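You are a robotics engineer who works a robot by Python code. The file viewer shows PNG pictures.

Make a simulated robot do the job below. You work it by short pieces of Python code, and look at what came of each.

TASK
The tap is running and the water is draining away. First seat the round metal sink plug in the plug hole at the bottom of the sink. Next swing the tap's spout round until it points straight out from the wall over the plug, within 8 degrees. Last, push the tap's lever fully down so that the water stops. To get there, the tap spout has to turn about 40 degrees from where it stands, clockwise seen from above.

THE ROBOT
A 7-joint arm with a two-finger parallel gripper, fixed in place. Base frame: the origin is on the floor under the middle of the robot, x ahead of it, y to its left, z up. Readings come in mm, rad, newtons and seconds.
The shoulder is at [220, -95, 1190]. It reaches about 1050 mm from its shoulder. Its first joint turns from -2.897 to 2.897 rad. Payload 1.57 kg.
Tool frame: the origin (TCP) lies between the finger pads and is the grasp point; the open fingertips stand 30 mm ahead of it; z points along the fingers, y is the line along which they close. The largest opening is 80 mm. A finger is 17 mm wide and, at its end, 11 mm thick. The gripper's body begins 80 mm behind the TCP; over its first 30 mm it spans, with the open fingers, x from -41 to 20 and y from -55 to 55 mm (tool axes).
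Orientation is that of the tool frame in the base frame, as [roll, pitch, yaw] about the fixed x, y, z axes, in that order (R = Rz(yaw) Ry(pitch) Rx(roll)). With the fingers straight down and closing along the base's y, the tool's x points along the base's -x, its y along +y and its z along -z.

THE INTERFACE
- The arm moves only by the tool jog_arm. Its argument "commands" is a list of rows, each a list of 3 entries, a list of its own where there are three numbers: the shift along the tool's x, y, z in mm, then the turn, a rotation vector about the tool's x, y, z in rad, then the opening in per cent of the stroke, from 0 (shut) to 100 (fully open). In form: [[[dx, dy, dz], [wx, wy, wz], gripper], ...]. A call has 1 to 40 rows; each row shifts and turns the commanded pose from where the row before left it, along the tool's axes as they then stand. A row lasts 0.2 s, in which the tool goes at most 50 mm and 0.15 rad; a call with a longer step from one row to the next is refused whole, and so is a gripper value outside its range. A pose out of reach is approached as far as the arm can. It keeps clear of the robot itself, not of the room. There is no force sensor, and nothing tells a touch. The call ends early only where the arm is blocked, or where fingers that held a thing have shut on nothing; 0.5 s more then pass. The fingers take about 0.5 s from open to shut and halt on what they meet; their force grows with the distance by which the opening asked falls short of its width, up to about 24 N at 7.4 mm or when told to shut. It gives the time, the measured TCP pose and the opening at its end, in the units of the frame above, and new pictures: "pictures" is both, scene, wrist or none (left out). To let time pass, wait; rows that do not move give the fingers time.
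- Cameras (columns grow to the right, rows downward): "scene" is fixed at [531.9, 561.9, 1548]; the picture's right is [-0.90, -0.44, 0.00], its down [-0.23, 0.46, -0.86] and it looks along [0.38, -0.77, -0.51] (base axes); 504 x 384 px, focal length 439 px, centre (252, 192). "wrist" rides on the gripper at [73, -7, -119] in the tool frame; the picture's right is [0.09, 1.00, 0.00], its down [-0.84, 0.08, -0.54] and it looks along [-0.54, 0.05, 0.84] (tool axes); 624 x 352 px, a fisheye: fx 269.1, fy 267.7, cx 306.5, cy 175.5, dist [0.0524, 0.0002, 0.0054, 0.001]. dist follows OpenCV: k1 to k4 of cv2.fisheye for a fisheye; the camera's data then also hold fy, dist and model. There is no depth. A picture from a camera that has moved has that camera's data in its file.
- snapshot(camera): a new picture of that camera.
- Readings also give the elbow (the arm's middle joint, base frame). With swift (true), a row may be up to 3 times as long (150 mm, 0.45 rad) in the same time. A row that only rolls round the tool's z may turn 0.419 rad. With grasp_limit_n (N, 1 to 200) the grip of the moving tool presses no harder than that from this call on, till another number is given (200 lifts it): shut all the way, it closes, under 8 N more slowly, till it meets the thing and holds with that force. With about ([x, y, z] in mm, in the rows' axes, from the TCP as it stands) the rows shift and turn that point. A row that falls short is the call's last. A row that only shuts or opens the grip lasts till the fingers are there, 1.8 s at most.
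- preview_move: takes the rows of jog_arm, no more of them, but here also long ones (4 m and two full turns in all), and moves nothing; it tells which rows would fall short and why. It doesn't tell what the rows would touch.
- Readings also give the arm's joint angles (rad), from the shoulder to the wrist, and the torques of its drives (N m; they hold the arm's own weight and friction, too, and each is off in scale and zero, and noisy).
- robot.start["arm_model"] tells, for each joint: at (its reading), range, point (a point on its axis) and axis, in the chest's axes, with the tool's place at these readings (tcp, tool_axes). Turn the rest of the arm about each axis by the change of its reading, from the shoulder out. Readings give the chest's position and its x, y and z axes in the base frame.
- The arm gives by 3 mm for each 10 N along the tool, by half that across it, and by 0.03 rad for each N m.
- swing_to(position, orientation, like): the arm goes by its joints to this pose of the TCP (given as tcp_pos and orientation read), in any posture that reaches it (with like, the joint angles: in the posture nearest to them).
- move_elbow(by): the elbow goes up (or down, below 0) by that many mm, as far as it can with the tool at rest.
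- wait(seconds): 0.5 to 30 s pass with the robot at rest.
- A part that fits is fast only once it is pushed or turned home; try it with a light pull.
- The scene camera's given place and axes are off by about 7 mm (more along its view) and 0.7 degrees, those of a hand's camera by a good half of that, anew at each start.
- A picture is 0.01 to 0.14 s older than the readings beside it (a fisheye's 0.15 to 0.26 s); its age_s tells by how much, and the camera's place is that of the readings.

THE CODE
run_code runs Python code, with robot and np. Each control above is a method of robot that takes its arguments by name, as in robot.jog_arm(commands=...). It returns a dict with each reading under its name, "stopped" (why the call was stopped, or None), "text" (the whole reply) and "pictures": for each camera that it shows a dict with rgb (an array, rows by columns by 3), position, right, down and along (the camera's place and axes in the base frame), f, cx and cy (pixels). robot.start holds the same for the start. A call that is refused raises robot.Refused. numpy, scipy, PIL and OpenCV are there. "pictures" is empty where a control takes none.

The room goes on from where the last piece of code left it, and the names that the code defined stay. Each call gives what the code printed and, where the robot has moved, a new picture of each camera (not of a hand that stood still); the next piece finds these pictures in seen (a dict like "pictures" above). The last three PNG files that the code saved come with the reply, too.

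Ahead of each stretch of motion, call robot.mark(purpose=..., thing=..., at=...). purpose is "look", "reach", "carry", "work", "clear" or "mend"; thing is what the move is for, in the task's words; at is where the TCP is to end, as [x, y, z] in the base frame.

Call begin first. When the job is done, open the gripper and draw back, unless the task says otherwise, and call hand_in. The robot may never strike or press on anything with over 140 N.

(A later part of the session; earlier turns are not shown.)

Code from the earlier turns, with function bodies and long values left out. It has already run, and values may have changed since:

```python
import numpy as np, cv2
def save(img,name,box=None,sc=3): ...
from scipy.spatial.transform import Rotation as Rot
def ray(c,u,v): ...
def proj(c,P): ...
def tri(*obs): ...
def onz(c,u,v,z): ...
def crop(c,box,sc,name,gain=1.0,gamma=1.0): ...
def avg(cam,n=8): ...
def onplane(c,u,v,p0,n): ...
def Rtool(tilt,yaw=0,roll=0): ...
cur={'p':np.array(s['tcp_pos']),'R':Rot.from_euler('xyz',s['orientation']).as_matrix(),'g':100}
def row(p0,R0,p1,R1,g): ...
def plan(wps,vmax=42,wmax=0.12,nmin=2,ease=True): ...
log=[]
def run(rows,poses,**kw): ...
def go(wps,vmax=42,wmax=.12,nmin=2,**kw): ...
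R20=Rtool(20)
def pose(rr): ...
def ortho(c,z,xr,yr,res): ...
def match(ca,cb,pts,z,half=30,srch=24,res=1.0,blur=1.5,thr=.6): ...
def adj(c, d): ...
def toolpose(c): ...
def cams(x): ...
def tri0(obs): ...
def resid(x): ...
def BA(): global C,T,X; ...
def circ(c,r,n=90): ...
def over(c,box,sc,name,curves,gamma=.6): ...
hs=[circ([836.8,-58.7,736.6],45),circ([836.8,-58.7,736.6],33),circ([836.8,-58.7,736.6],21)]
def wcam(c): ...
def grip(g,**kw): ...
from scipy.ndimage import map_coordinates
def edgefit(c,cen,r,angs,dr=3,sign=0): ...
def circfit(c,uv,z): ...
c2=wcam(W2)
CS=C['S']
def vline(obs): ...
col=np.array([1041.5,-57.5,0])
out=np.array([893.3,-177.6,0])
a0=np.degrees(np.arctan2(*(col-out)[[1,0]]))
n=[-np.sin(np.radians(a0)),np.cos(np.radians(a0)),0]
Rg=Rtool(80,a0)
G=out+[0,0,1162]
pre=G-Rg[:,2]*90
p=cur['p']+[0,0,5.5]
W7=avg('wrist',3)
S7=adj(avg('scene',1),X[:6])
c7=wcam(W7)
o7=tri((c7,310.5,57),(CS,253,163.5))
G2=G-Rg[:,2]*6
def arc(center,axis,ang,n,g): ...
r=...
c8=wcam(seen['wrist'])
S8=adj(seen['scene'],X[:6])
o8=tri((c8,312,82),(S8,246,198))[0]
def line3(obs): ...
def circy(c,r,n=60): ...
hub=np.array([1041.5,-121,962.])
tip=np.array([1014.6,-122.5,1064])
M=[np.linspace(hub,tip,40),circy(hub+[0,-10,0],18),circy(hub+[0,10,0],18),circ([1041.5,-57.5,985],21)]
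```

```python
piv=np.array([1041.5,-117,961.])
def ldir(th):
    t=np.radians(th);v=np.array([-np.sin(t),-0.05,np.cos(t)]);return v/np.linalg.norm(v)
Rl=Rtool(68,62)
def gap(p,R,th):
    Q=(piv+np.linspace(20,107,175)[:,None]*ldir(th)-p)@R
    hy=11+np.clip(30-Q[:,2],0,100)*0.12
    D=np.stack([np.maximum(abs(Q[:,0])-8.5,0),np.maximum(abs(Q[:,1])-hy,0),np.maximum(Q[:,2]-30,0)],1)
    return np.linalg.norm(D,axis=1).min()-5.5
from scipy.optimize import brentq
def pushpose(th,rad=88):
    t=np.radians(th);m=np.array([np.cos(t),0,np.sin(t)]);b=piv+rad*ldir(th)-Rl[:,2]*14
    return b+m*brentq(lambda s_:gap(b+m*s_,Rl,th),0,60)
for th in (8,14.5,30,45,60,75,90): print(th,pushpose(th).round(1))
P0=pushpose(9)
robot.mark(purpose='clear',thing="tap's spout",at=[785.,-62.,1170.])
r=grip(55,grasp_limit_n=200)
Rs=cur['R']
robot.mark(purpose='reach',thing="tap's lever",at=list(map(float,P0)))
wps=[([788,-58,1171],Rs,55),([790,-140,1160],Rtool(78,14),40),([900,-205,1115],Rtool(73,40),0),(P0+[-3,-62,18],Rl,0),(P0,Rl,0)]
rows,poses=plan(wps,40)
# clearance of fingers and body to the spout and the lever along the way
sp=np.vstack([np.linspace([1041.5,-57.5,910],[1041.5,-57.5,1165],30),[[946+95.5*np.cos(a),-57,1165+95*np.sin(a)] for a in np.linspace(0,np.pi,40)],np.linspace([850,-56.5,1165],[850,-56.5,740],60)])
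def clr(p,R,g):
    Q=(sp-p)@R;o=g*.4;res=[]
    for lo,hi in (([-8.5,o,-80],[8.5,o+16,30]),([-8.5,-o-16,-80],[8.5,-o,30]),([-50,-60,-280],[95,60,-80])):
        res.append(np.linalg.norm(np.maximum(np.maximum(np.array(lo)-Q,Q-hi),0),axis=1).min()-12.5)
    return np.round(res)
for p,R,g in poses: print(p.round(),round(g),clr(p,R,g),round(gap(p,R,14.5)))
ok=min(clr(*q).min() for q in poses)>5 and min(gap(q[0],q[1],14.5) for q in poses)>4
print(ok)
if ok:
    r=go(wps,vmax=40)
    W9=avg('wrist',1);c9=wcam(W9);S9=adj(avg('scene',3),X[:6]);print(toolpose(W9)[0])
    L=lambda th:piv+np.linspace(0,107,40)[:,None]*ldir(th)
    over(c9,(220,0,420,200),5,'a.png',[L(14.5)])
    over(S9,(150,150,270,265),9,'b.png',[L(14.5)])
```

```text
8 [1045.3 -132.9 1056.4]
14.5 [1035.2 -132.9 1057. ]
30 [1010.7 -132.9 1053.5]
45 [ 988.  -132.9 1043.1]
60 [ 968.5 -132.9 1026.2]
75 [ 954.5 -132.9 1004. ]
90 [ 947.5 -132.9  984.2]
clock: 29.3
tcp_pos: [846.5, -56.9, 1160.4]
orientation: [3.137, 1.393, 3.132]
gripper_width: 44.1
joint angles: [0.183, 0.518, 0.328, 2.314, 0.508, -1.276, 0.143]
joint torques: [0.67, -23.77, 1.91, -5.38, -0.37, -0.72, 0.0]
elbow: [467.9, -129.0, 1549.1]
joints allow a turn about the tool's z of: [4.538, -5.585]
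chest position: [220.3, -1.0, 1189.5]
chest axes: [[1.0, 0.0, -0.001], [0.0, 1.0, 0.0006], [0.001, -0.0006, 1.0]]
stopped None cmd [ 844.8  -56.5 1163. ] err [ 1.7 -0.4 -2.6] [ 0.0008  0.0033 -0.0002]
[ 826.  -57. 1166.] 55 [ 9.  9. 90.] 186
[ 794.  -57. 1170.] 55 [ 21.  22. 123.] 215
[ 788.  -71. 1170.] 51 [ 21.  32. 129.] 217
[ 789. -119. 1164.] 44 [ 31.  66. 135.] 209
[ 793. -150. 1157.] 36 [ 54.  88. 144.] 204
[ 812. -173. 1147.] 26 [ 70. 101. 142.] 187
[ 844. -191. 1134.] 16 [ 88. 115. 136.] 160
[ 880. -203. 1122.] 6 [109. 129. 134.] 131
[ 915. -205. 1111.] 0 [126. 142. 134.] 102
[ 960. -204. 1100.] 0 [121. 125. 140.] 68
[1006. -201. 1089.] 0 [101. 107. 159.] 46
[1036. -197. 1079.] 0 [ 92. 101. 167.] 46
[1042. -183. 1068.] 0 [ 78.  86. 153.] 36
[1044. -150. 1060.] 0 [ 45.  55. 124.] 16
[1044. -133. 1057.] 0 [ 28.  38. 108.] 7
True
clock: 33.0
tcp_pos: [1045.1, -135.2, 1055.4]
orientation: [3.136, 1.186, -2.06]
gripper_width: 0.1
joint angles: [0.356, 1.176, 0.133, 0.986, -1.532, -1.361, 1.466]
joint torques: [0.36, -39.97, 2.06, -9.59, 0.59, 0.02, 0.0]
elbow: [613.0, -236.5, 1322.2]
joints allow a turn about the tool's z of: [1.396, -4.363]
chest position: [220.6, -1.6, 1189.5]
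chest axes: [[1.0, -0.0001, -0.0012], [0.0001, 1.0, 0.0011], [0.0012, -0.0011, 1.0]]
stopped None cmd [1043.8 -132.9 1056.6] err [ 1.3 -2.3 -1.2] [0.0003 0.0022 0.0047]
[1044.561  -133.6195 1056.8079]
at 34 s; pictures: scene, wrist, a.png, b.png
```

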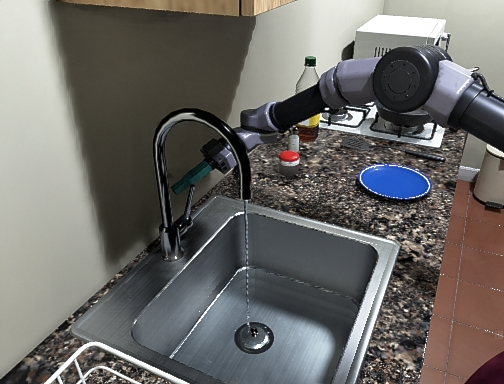

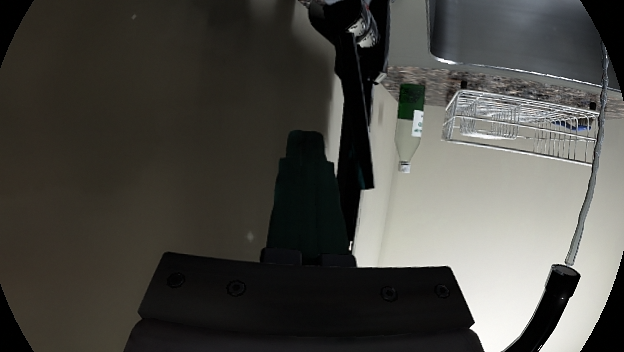

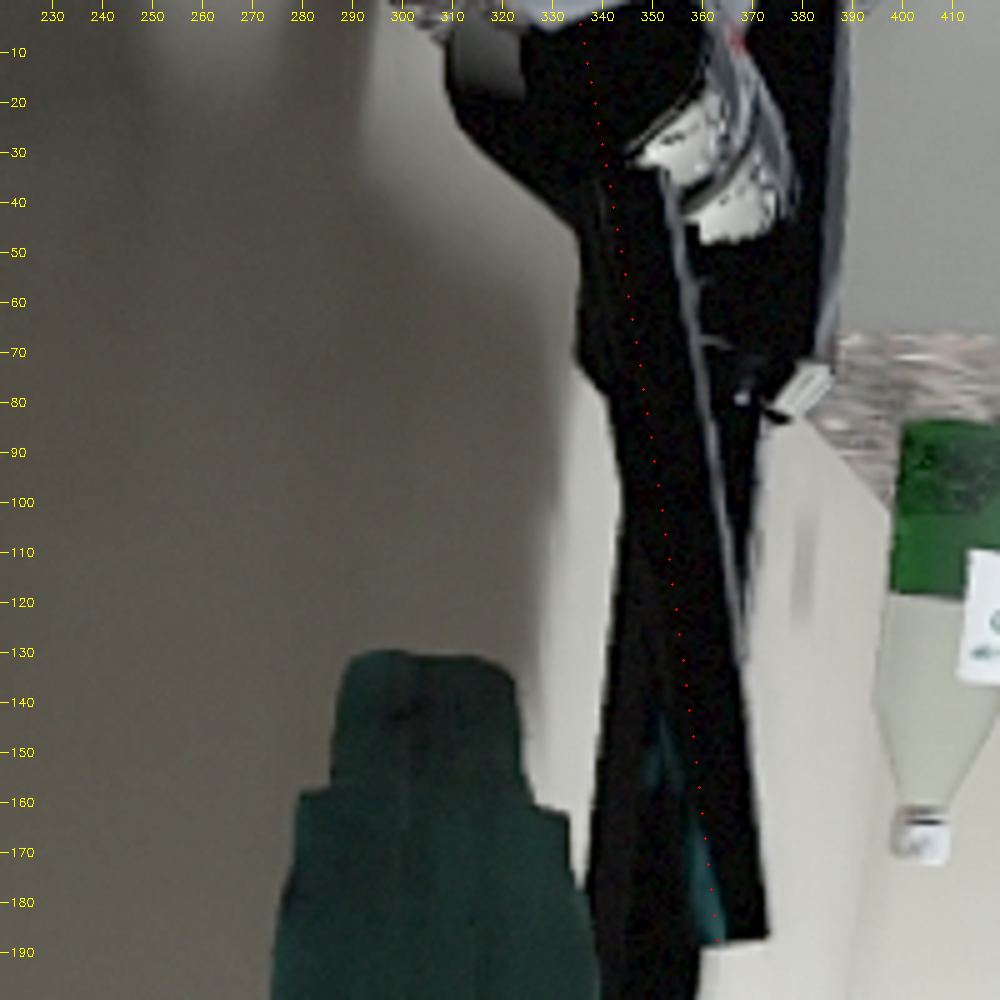

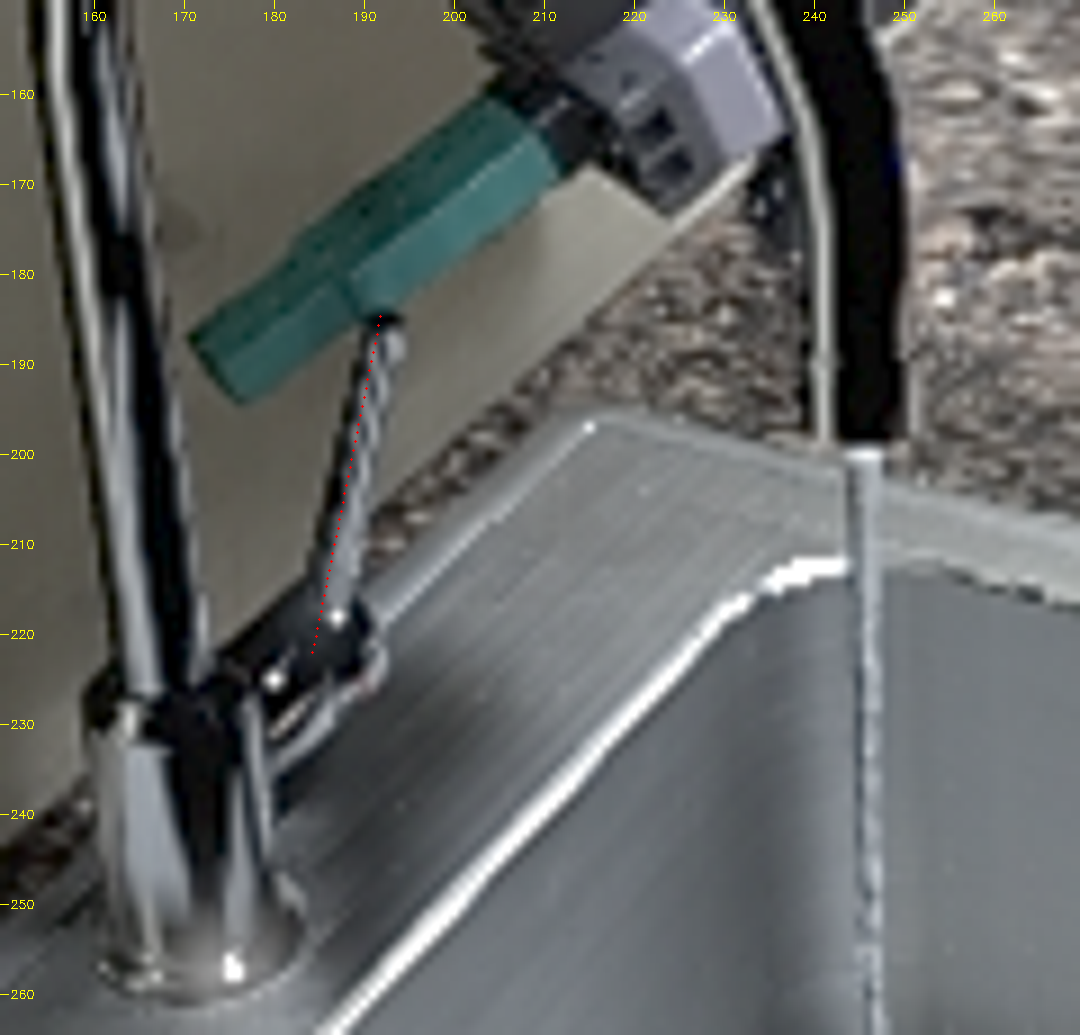

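```python
th_now=9
def push(th1,step=3.5):
    global th_now
    n=max(2,int(np.ceil(abs(th1-th_now)/step)));rows=[];poses=[];p=cur['p']
    for th in np.linspace(th_now,th1,n+1)[1:]:
        q=pushpose(th);rows.append(row(p,Rl,q,Rl,0));p=q;poses.append((q,Rl,0))
    robot.mark(purpose='work',thing="tap's lever",at=list(map(float,p)))
    th_now=th1
    return run(rows,poses,pictures='both')
def show(r):
    cw=wcam(r['pictures']['wrist']);cs_=adj(r['pictures']['scene'],X[:6])
    over(cw,(260,0,624,330),4,'a.png',[L(14.5),L(th_now)])
    over(cs_,(150,160,270,275),9,'b.png',[L(14.5),L(th_now)])
r=push(21.5);show(r)
crop(c9,(260,0,624,330),4,'c.png',gamma=.6)
```

```text
clock: 35.4
tcp_pos: [1025.3, -134.0, 1054.4]
orientation: [3.138, 1.188, -2.065]
gripper_width: 0.1
joint angles: [0.37, 1.127, 0.133, 1.098, -1.511, -1.339, 1.391]
joint torques: [-0.4, -38.17, 2.39, -7.71, 0.02, -0.7, -0.02]
elbow: [603.8, -237.2, 1339.6]
joints allow a turn about the tool's z of: [1.571, -4.363]
chest position: [220.6, -1.6, 1189.5]
chest axes: [[1.0, 0.0, -0.0012], [0.0, 1.0, 0.0011], [0.0012, -0.0011, 1.0]]
stopped None cmd [1024.2 -132.9 1056.3] err [ 1.1 -1.1 -1.9] [ 0.0017  0.0006 -0.0022]
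at 36 s; pictures: scene, wrist, a.png, b.png, c.png
```

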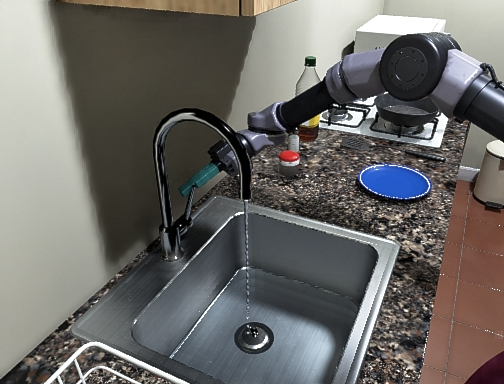

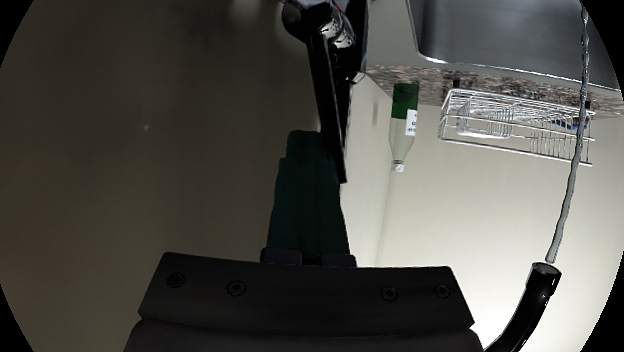

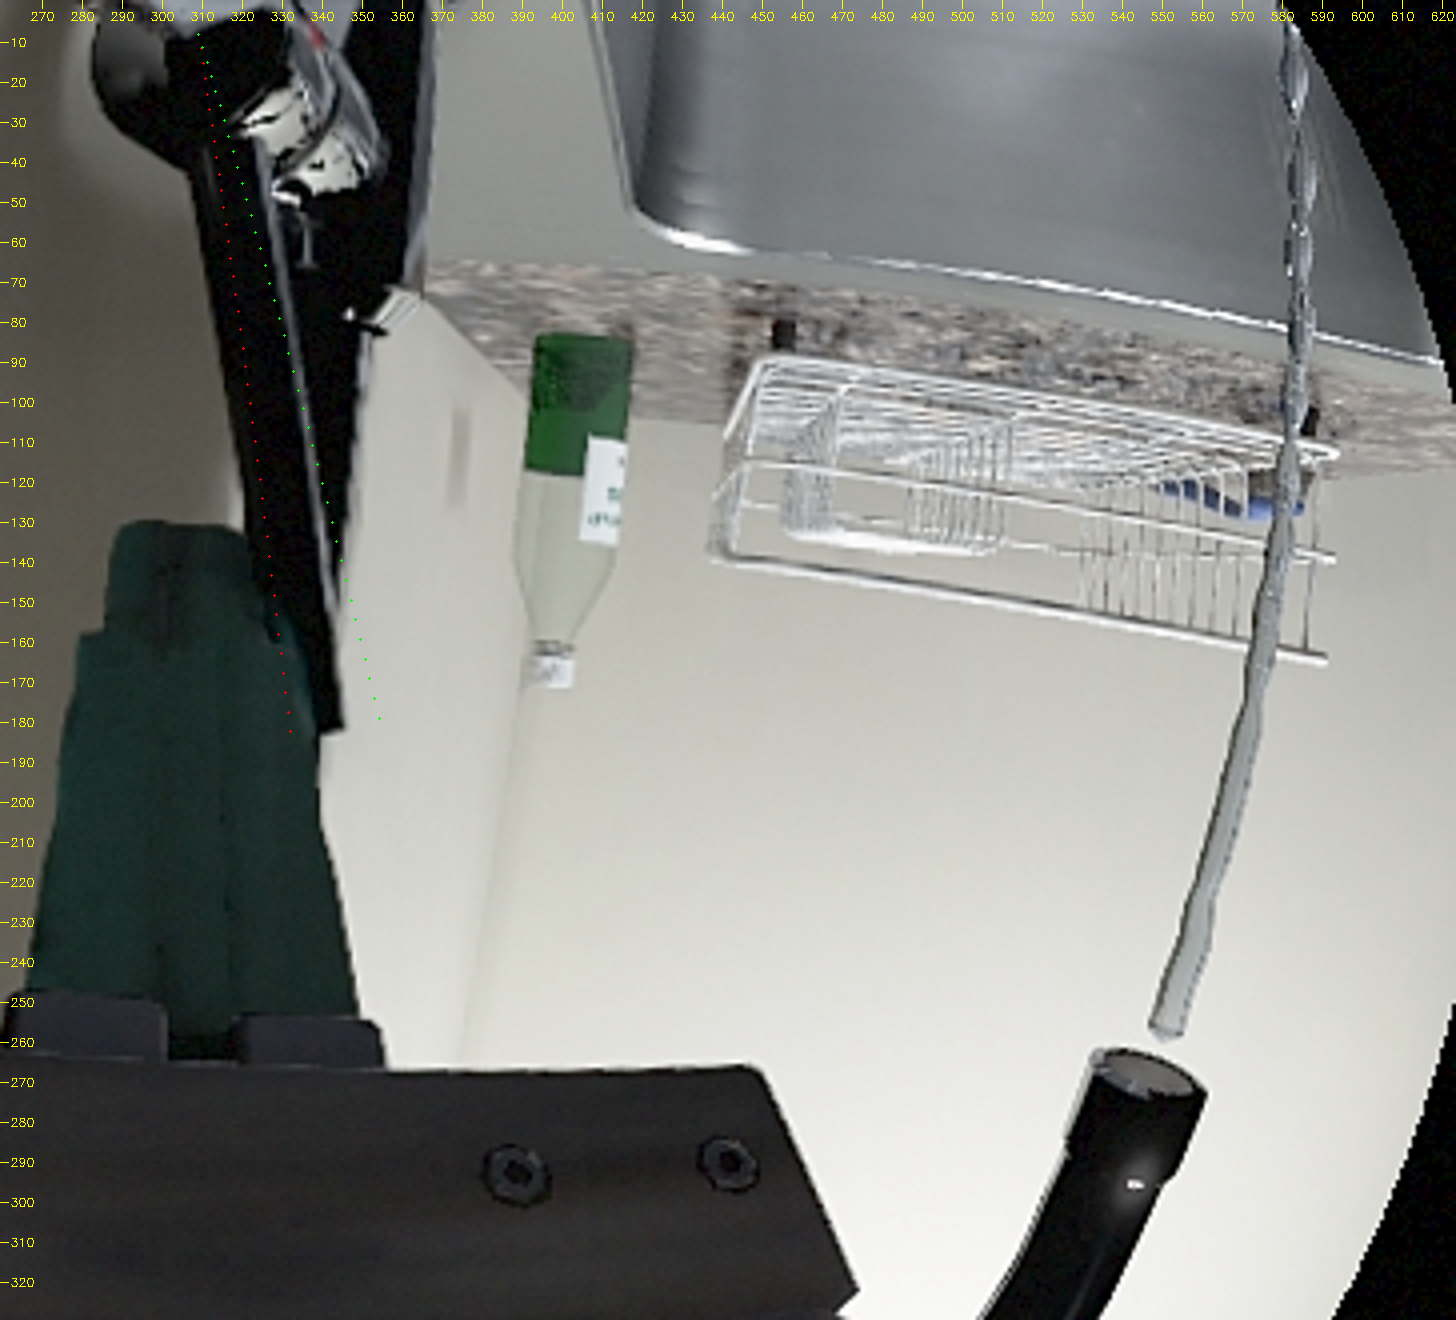

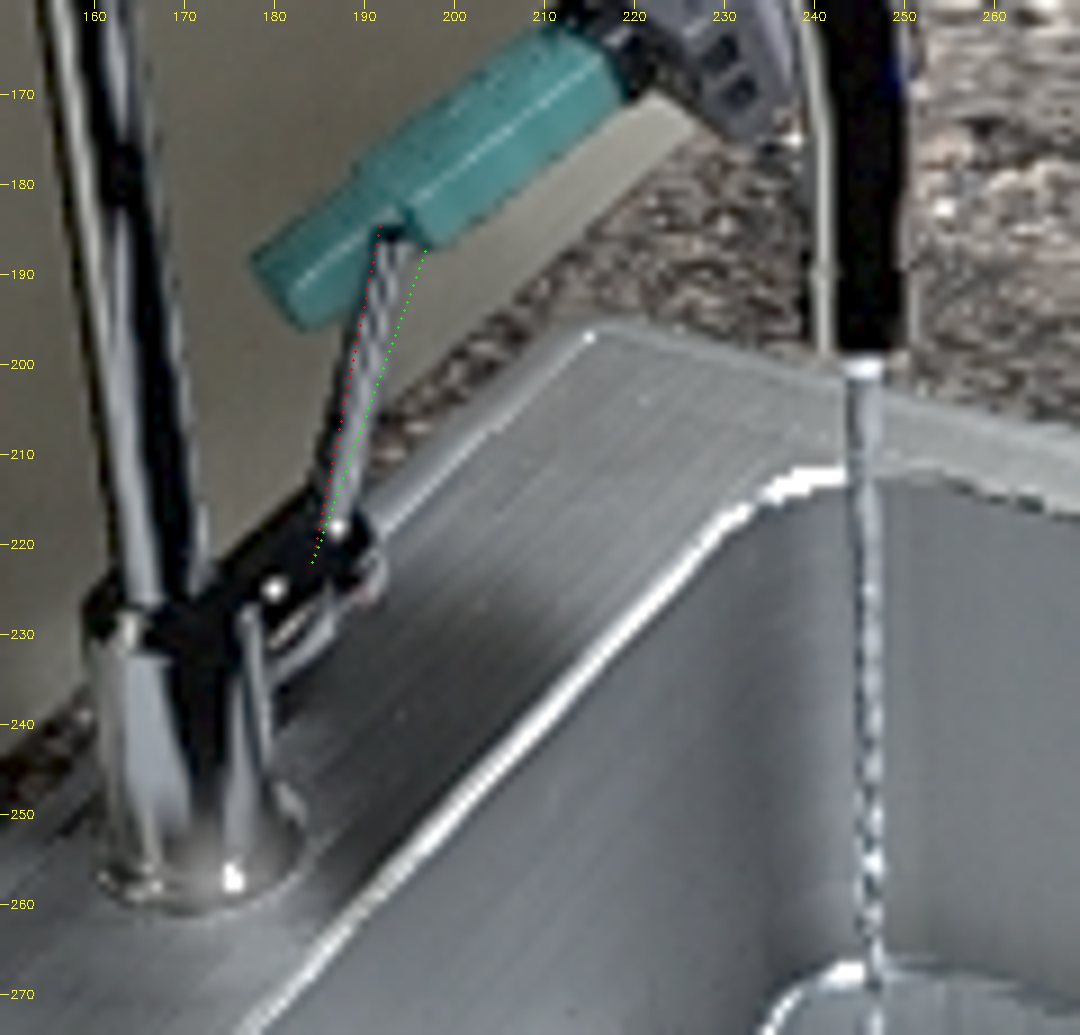

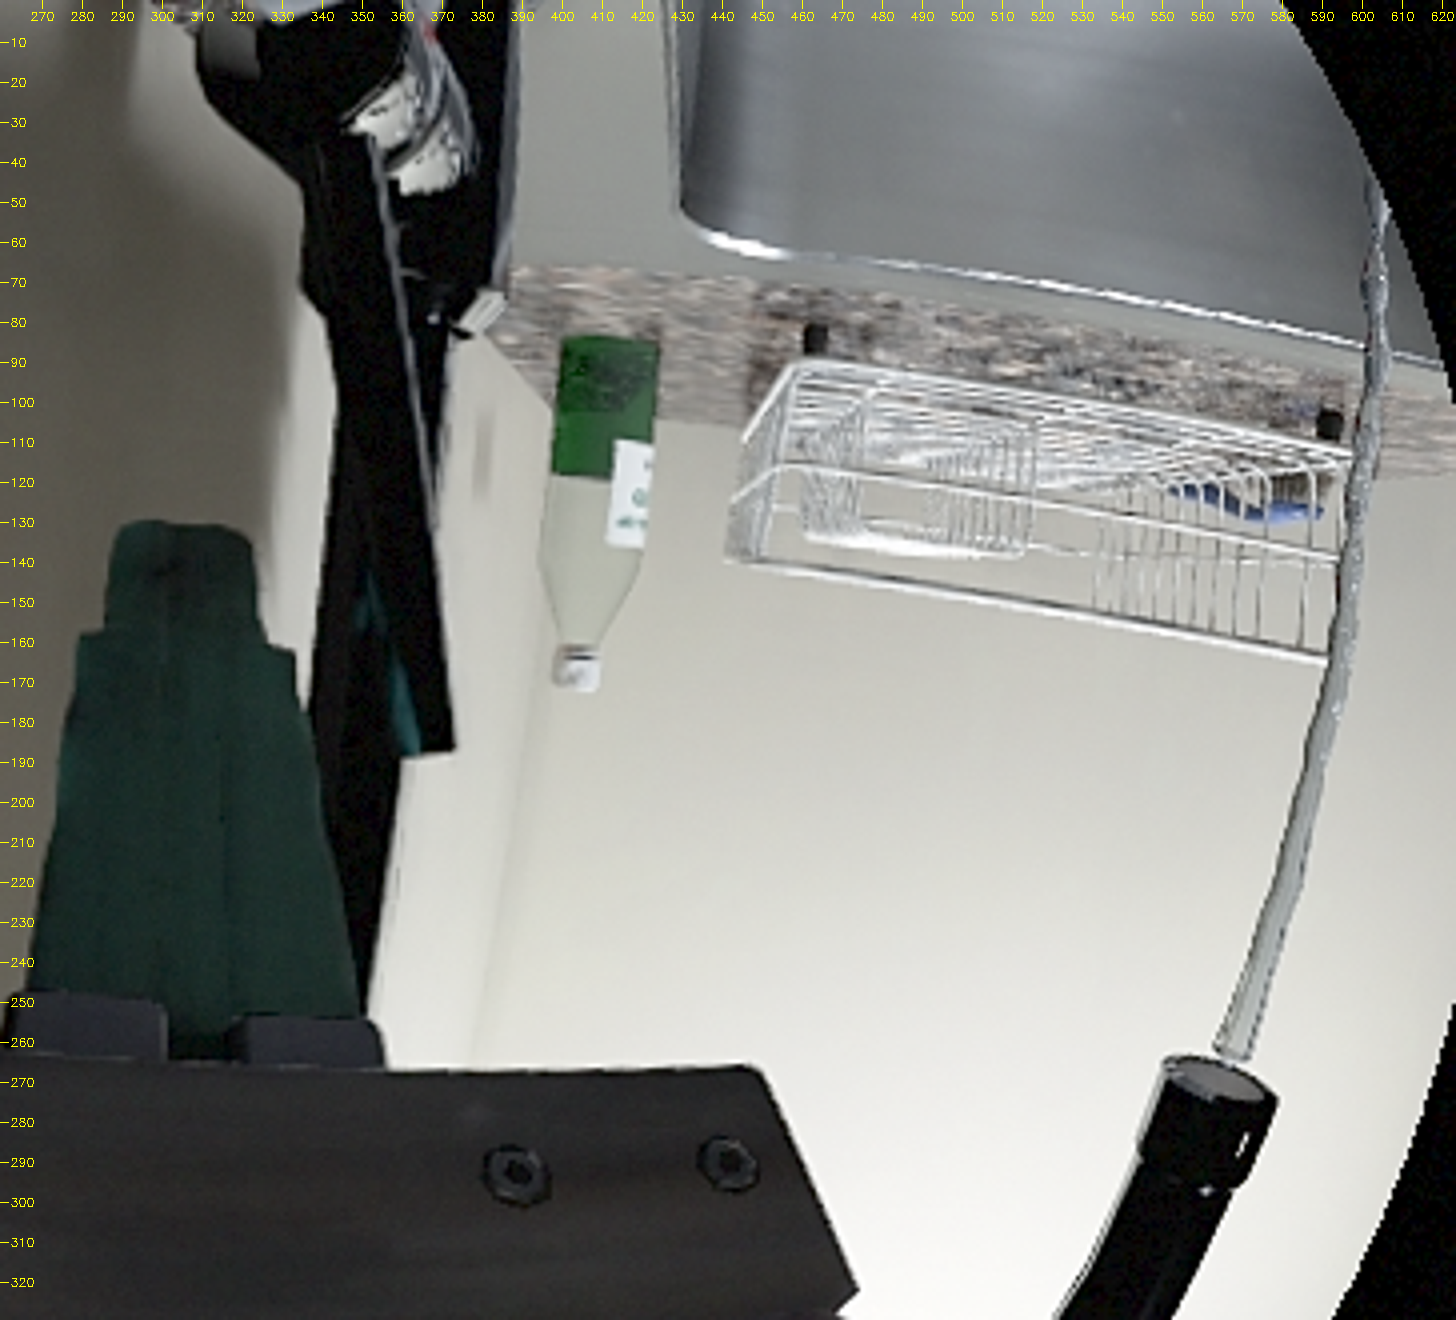

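```python
r=push(29);show(r)
```

```text
clock: 36.9
tcp_pos: [1014.1, -134.1, 1052.1]
orientation: [3.14, 1.188, -2.063]
gripper_width: 0.1
joint angles: [0.379, 1.101, 0.134, 1.161, -1.499, -1.33, 1.347]
joint torques: [-0.42, -39.62, 2.6, -8.0, 0.13, -0.97, 0.08]
elbow: [599.1, -239.4, 1350.2]
joints allow a turn about the tool's z of: [1.571, -4.363]
chest position: [220.7, -1.6, 1189.4]
chest axes: [[1.0, 0.0, -0.0014], [0.0, 1.0, 0.0011], [0.0014, -0.0011, 1.0]]
stopped None cmd [1012.3 -132.9 1053.9] err [ 1.8 -1.2 -1.8] [ 0.0013 -0.     -0.002 ]
at 37 s; pictures: scene, wrist, a.png, b.png
```

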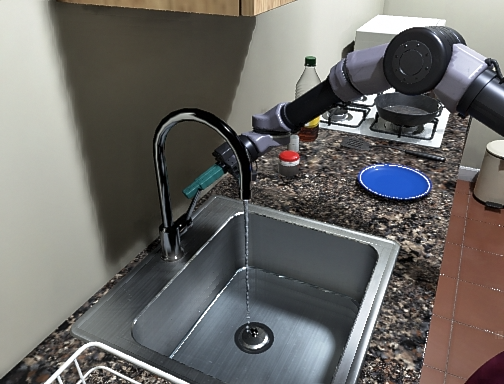

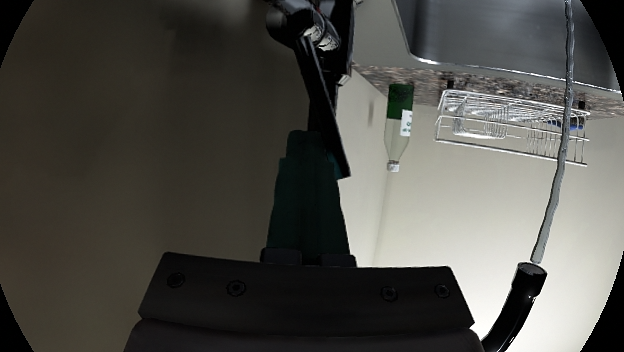

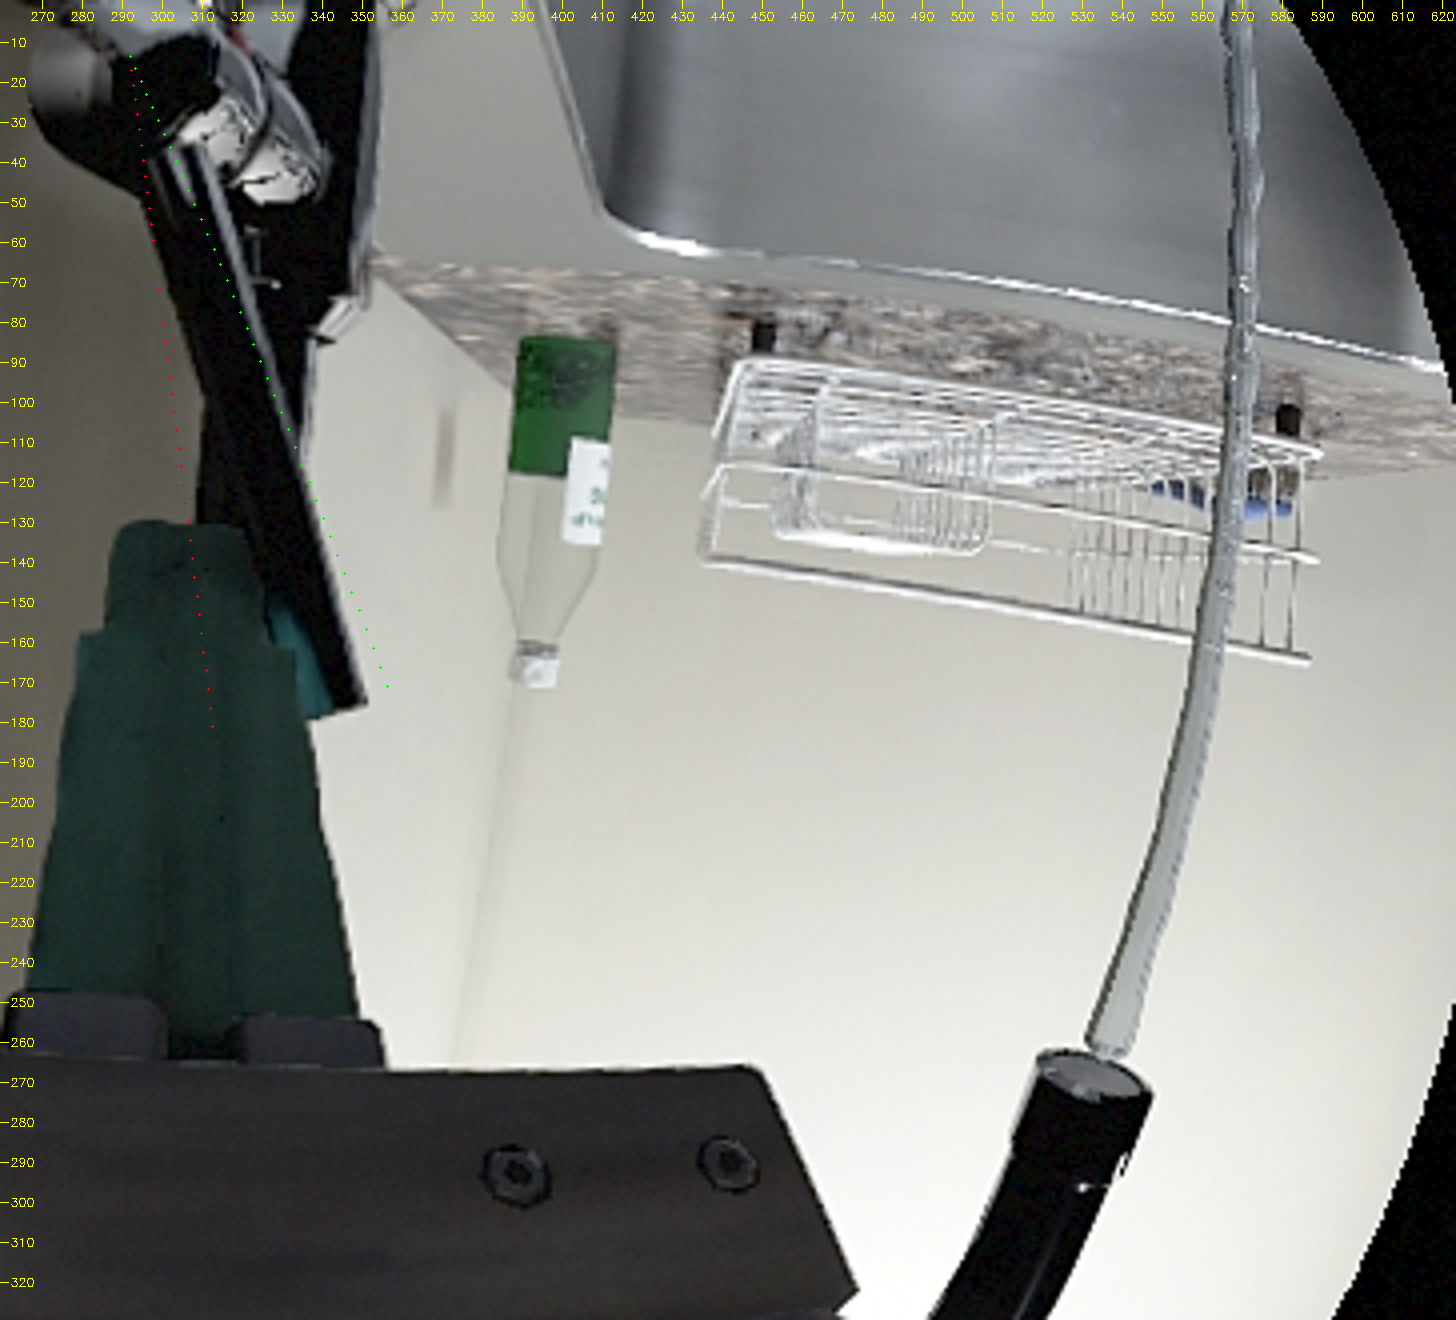

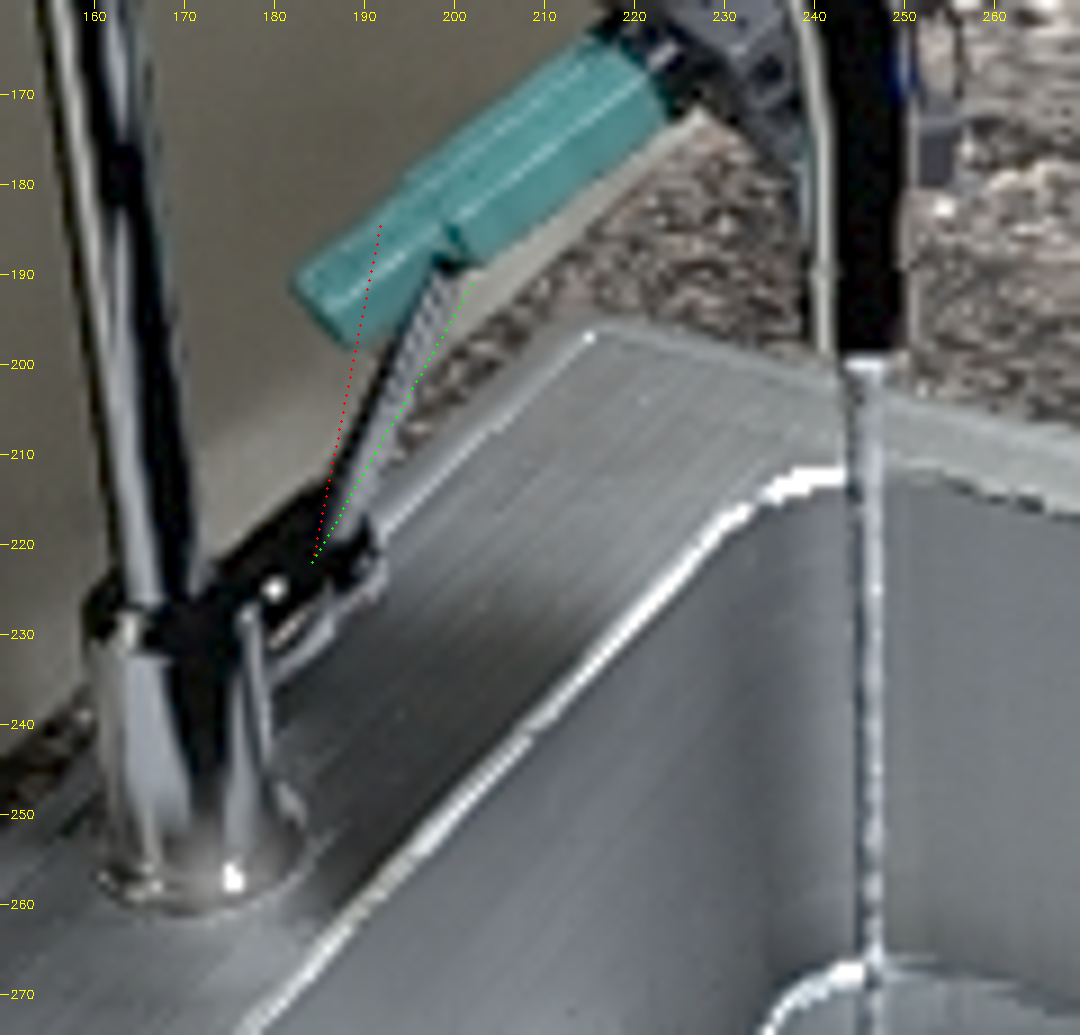

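```python
def swidth(c):
    g=cv2.cvtColor(c['rgb'],cv2.COLOR_RGB2GRAY).astype(float);o=[]
    v=np.array([849,-56.5,0])-c['position'];n=np.array([-v[1],v[0],0]);n/=np.linalg.norm(n)
    for z in np.arange(1050,1100,2.5):
        t=np.arange(-14,14,.05);q=proj(c,np.array([849,-56.5,z])+t[:,None]*n)
        a=map_coordinates(g,[q[:,1],q[:,0]],order=1);bg=np.percentile(a,70)
        o.append((a<bg*.86).sum()*.05)
    return round(np.mean(o),2)
print(swidth(c9),swidth(wcam(log[-2]['pictures']['wrist'])),swidth(wcam(log[-1]['pictures']['wrist'])),swidth(wcam(seen['wrist'])))
```

```text
6.03 6.35 7.54 7.55
at 37 s; pictures: none, as the robot has not moved
```

```python
def gap(p,R,th):
    Q=(piv+np.linspace(20,107,175)[:,None]*ldir(th)-p)@R
    hy=np.where(Q[:,2]>3,11,16)
    D=np.stack([np.maximum(abs(Q[:,0])-8.5,0),np.maximum(abs(Q[:,1])-hy,0),np.maximum(Q[:,2]-30,0)],1)
    return np.linalg.norm(D,axis=1).min()-5.5
def pushpose(th,rad=84):
    t=np.radians(th);m=-np.array([np.cos(t),0,np.sin(t)]);b=piv+rad*ldir(th)-Rl[:,2]*7
    return b+m*brentq(lambda s_:gap(b+m*s_,Rl,th),0,60)
for th in (31,24,12,0,-4):
    q=pushpose(th);print(th,q.round(1),((piv+88*ldir(th)-q)@Rl).round(1),clr(q,Rl,0))
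P1=pushpose(32);c0=cur['p']
wps=[(c0+[8,-4,30],Rl,0),([998,-136,1094],Rl,0),([968,-133,1075],Rl,0),(P1+[-6,0,6],Rl,0)]
rows,poses=plan(wps,20)
pp=[c0]+[q[0] for q in poses]
gs=[round(min(gap(a+(b-a)*f,Rl,24) for f in (.25,.5,.75,1)),1) for a,b in zip(pp,pp[1:])];print(gap(c0,Rl,24),gs)
if min(gs[1:])>4:
    p=poses[-1][0]
    for th in (28,23.5,19,14.5,10,6,3,1.5):
        q=pushpose(th);rows.append(row(p,Rl,q,Rl,0));p=q;poses.append((q,Rl,0))
    k=len(rows)-8
    robot.mark(purpose='mend',thing="tap's lever",at=list(map(float,poses[k-1][0])))
    run(rows[:k],poses[:k])
    robot.mark(purpose='work',thing="tap's lever",at=list(map(float,p)))
    th_now=1.5
    r=run(rows[k:],poses[k:],pictures='both');show(r)
```

```text
31 [ 978.2 -126.9 1025.3] [-15.2 -13.3   8.2] [52. 48. 91.]
24 [ 986.2 -126.9 1032.2] [-13.7 -14.7   9.6] [46. 44. 95.]
12 [1001.9 -126.9 1041.6] [-10.5 -16.2  11.8] [ 37.  37. 104.]
0 [1019.4 -126.9 1047.5] [ -7.  -16.9  13.6] [ 28.  30. 115.]
-4 [1024.5 -126.9 1048.7] [ -5.9 -17.8  14.6] [ 26.  30. 112.]
-5.329588660628463 [np.float64(-3.9), np.float64(4.2), np.float64(11.7), np.float64(13.1), np.float64(3.0), np.float64(1.5), np.float64(5.4), np.float64(7.7), np.float64(12.2)]
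at 37 s; pictures: none, as the robot has not moved
```

```python
wps=[(c0+[10,-4,30],Rl,0),([998,-137,1099],Rl,0),([960,-134,1085],Rl,0),([958,-128,1048],Rl,0),(P1+[-4,0,4],Rl,0)]
rows,poses=plan(wps,24)
pp=[c0]+[q[0] for q in poses]
gs=[round(float(min(gap(a+(b-a)*f,Rl,24.5) for f in (.25,.5,.75,1))),1) for a,b in zip(pp,pp[1:])];print(gs)
if min(gs[2:])>5:
    p=poses[-1][0]
    for th in (28,23.5,19,14.5,10,6,3,1.5):
        q=pushpose(th);rows.append(row(p,Rl,q,Rl,0));p=q;poses.append((q,Rl,0))
    k=len(rows)-8
    robot.mark(purpose='mend',thing="tap's lever",at=list(map(float,poses[k-1][0])))
    run(rows[:k],poses[:k])
    robot.mark(purpose='work',thing="tap's lever",at=list(map(float,p)))
    th_now=1.5
    r=run(rows[k:],poses[k:],pictures='both');show(r)
```

```text
[-3.0, 7.0, 15.0, 16.2, 10.3, 10.8, 13.7, 15.9, 12.2]
clock: 39.6
tcp_pos: [972.3, -128.2, 1026.6]
orientation: [3.132, 1.186, -2.065]
gripper_width: 0.1
joint angles: [0.396, 1.061, 0.131, 1.342, -1.45, -1.304, 1.189]
joint torques: [0.08, -36.63, 2.18, -8.51, 0.51, -0.19, -0.05]
elbow: [591.5, -244.7, 1365.4]
joints allow a turn about the tool's z of: [1.745, -4.189]
chest position: [220.5, -1.6, 1189.5]
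chest axes: [[1.0, -0.0001, -0.0012], [0.0001, 1.0, 0.0011], [0.0012, -0.0011, 1.0]]
stopped None cmd [ 973.2 -126.9 1028.3] err [-0.9 -1.3 -1.7] [0.001  0.0036 0.0034]
clock: 41.6
tcp_pos: [1017.0, -126.8, 1043.6]
orientation: [3.125, 1.183, -2.072]
gripper_width: 0.1
joint angles: [0.363, 1.122, 0.126, 1.141, -1.496, -1.332, 1.354]
joint torques: [-0.09, -43.11, 3.04, -11.39, 1.61, 0.5, -0.05]
elbow: [605.0, -232.1, 1342.4]
joints allow a turn about the tool's z of: [1.571, -4.363]
chest position: [220.5, -1.5, 1189.5]
chest axes: [[1.0, 0.0, -0.0012], [0.0, 1.0, 0.001], [0.0012, -0.001, 1.0]]
stopped None cmd [1017.6 -126.9 1047. ] err [-0.6  0.1 -3.4] [-0.0004  0.0073  0.0029]
at 42 s; pictures: scene, wrist, a.png, b.png
```

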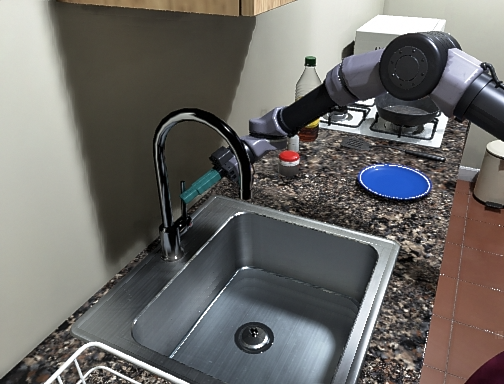

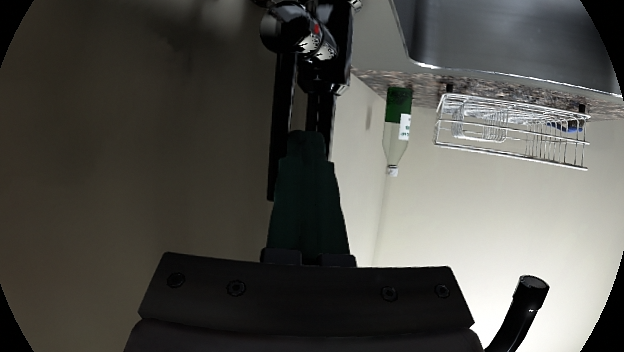

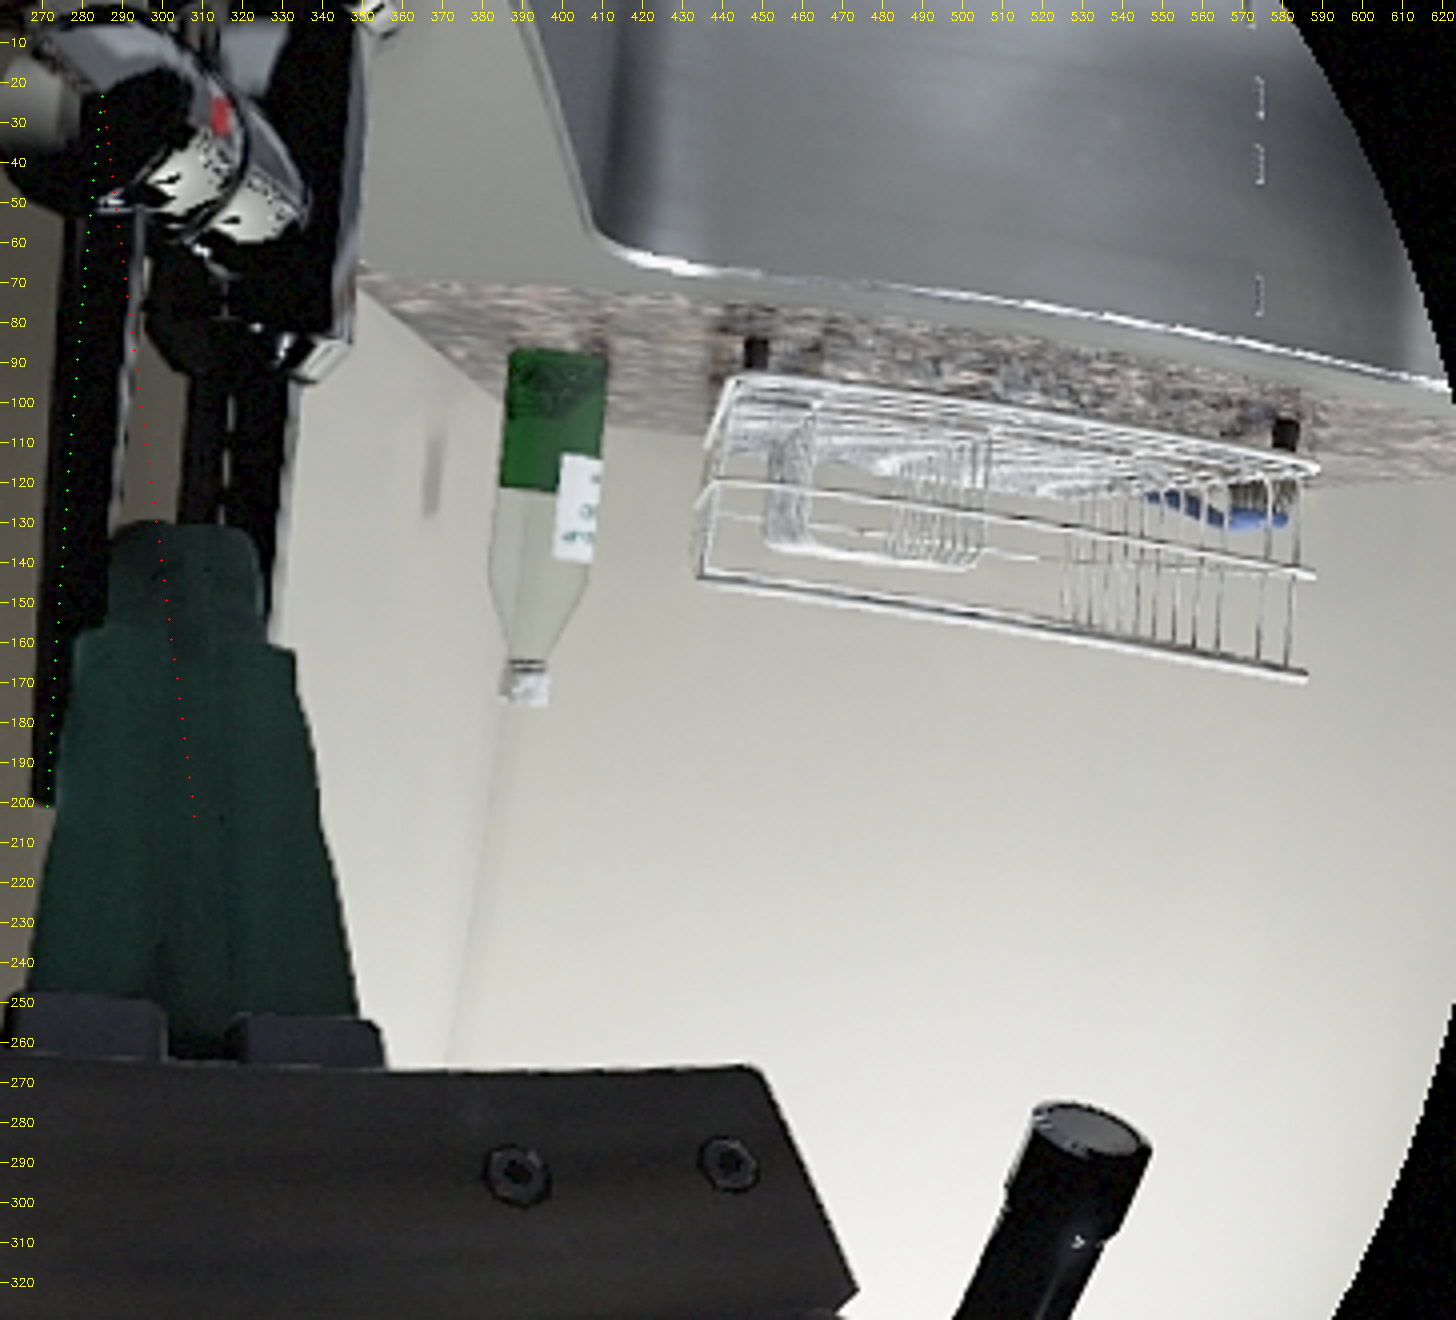

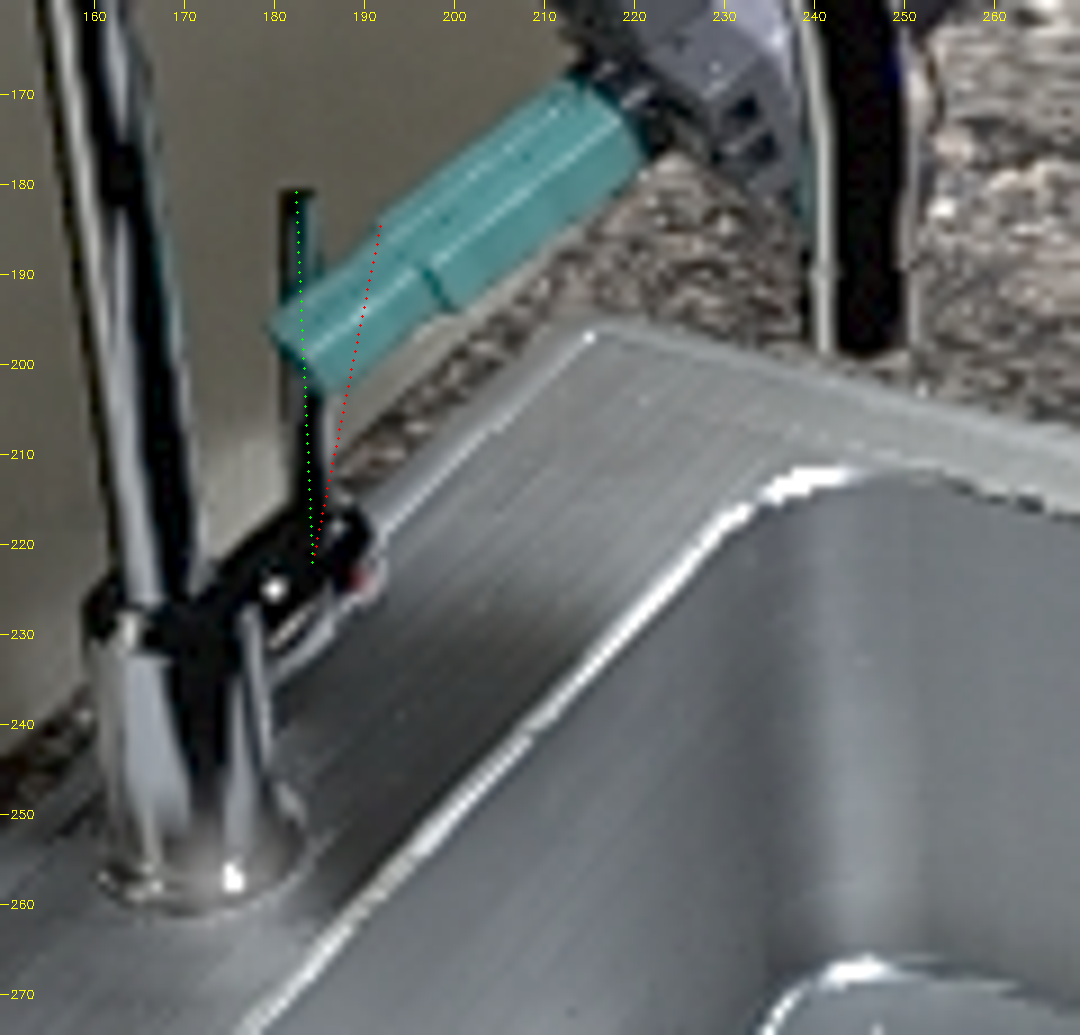

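```python
r=push(-2.5,2);show(r)
```

```text
clock: 42.4
tcp_pos: [1018.7, -126.6, 1043.8]
orientation: [3.119, 1.182, -2.072]
gripper_width: 0.1
joint angles: [0.361, 1.129, 0.126, 1.122, -1.503, -1.339, 1.372]
joint torques: [0.12, -45.68, 3.52, -14.55, 2.9, 1.81, -0.05]
elbow: [603.9, -236.6, 1342.2]
joints allow a turn about the tool's z of: [1.571, -4.363]
chest position: [220.1, -1.5, 1189.5]
chest axes: [[1.0, 0.0, -0.0009], [0.0, 1.0, 0.001], [0.0009, -0.001, 1.0]]
stopped None cmd [1022.6 -126.9 1048.3] err [-3.9  0.3 -4.5] [-0.0002  0.0098  0.0084]
at 42 s; pictures: scene, wrist, a.png, b.png
```

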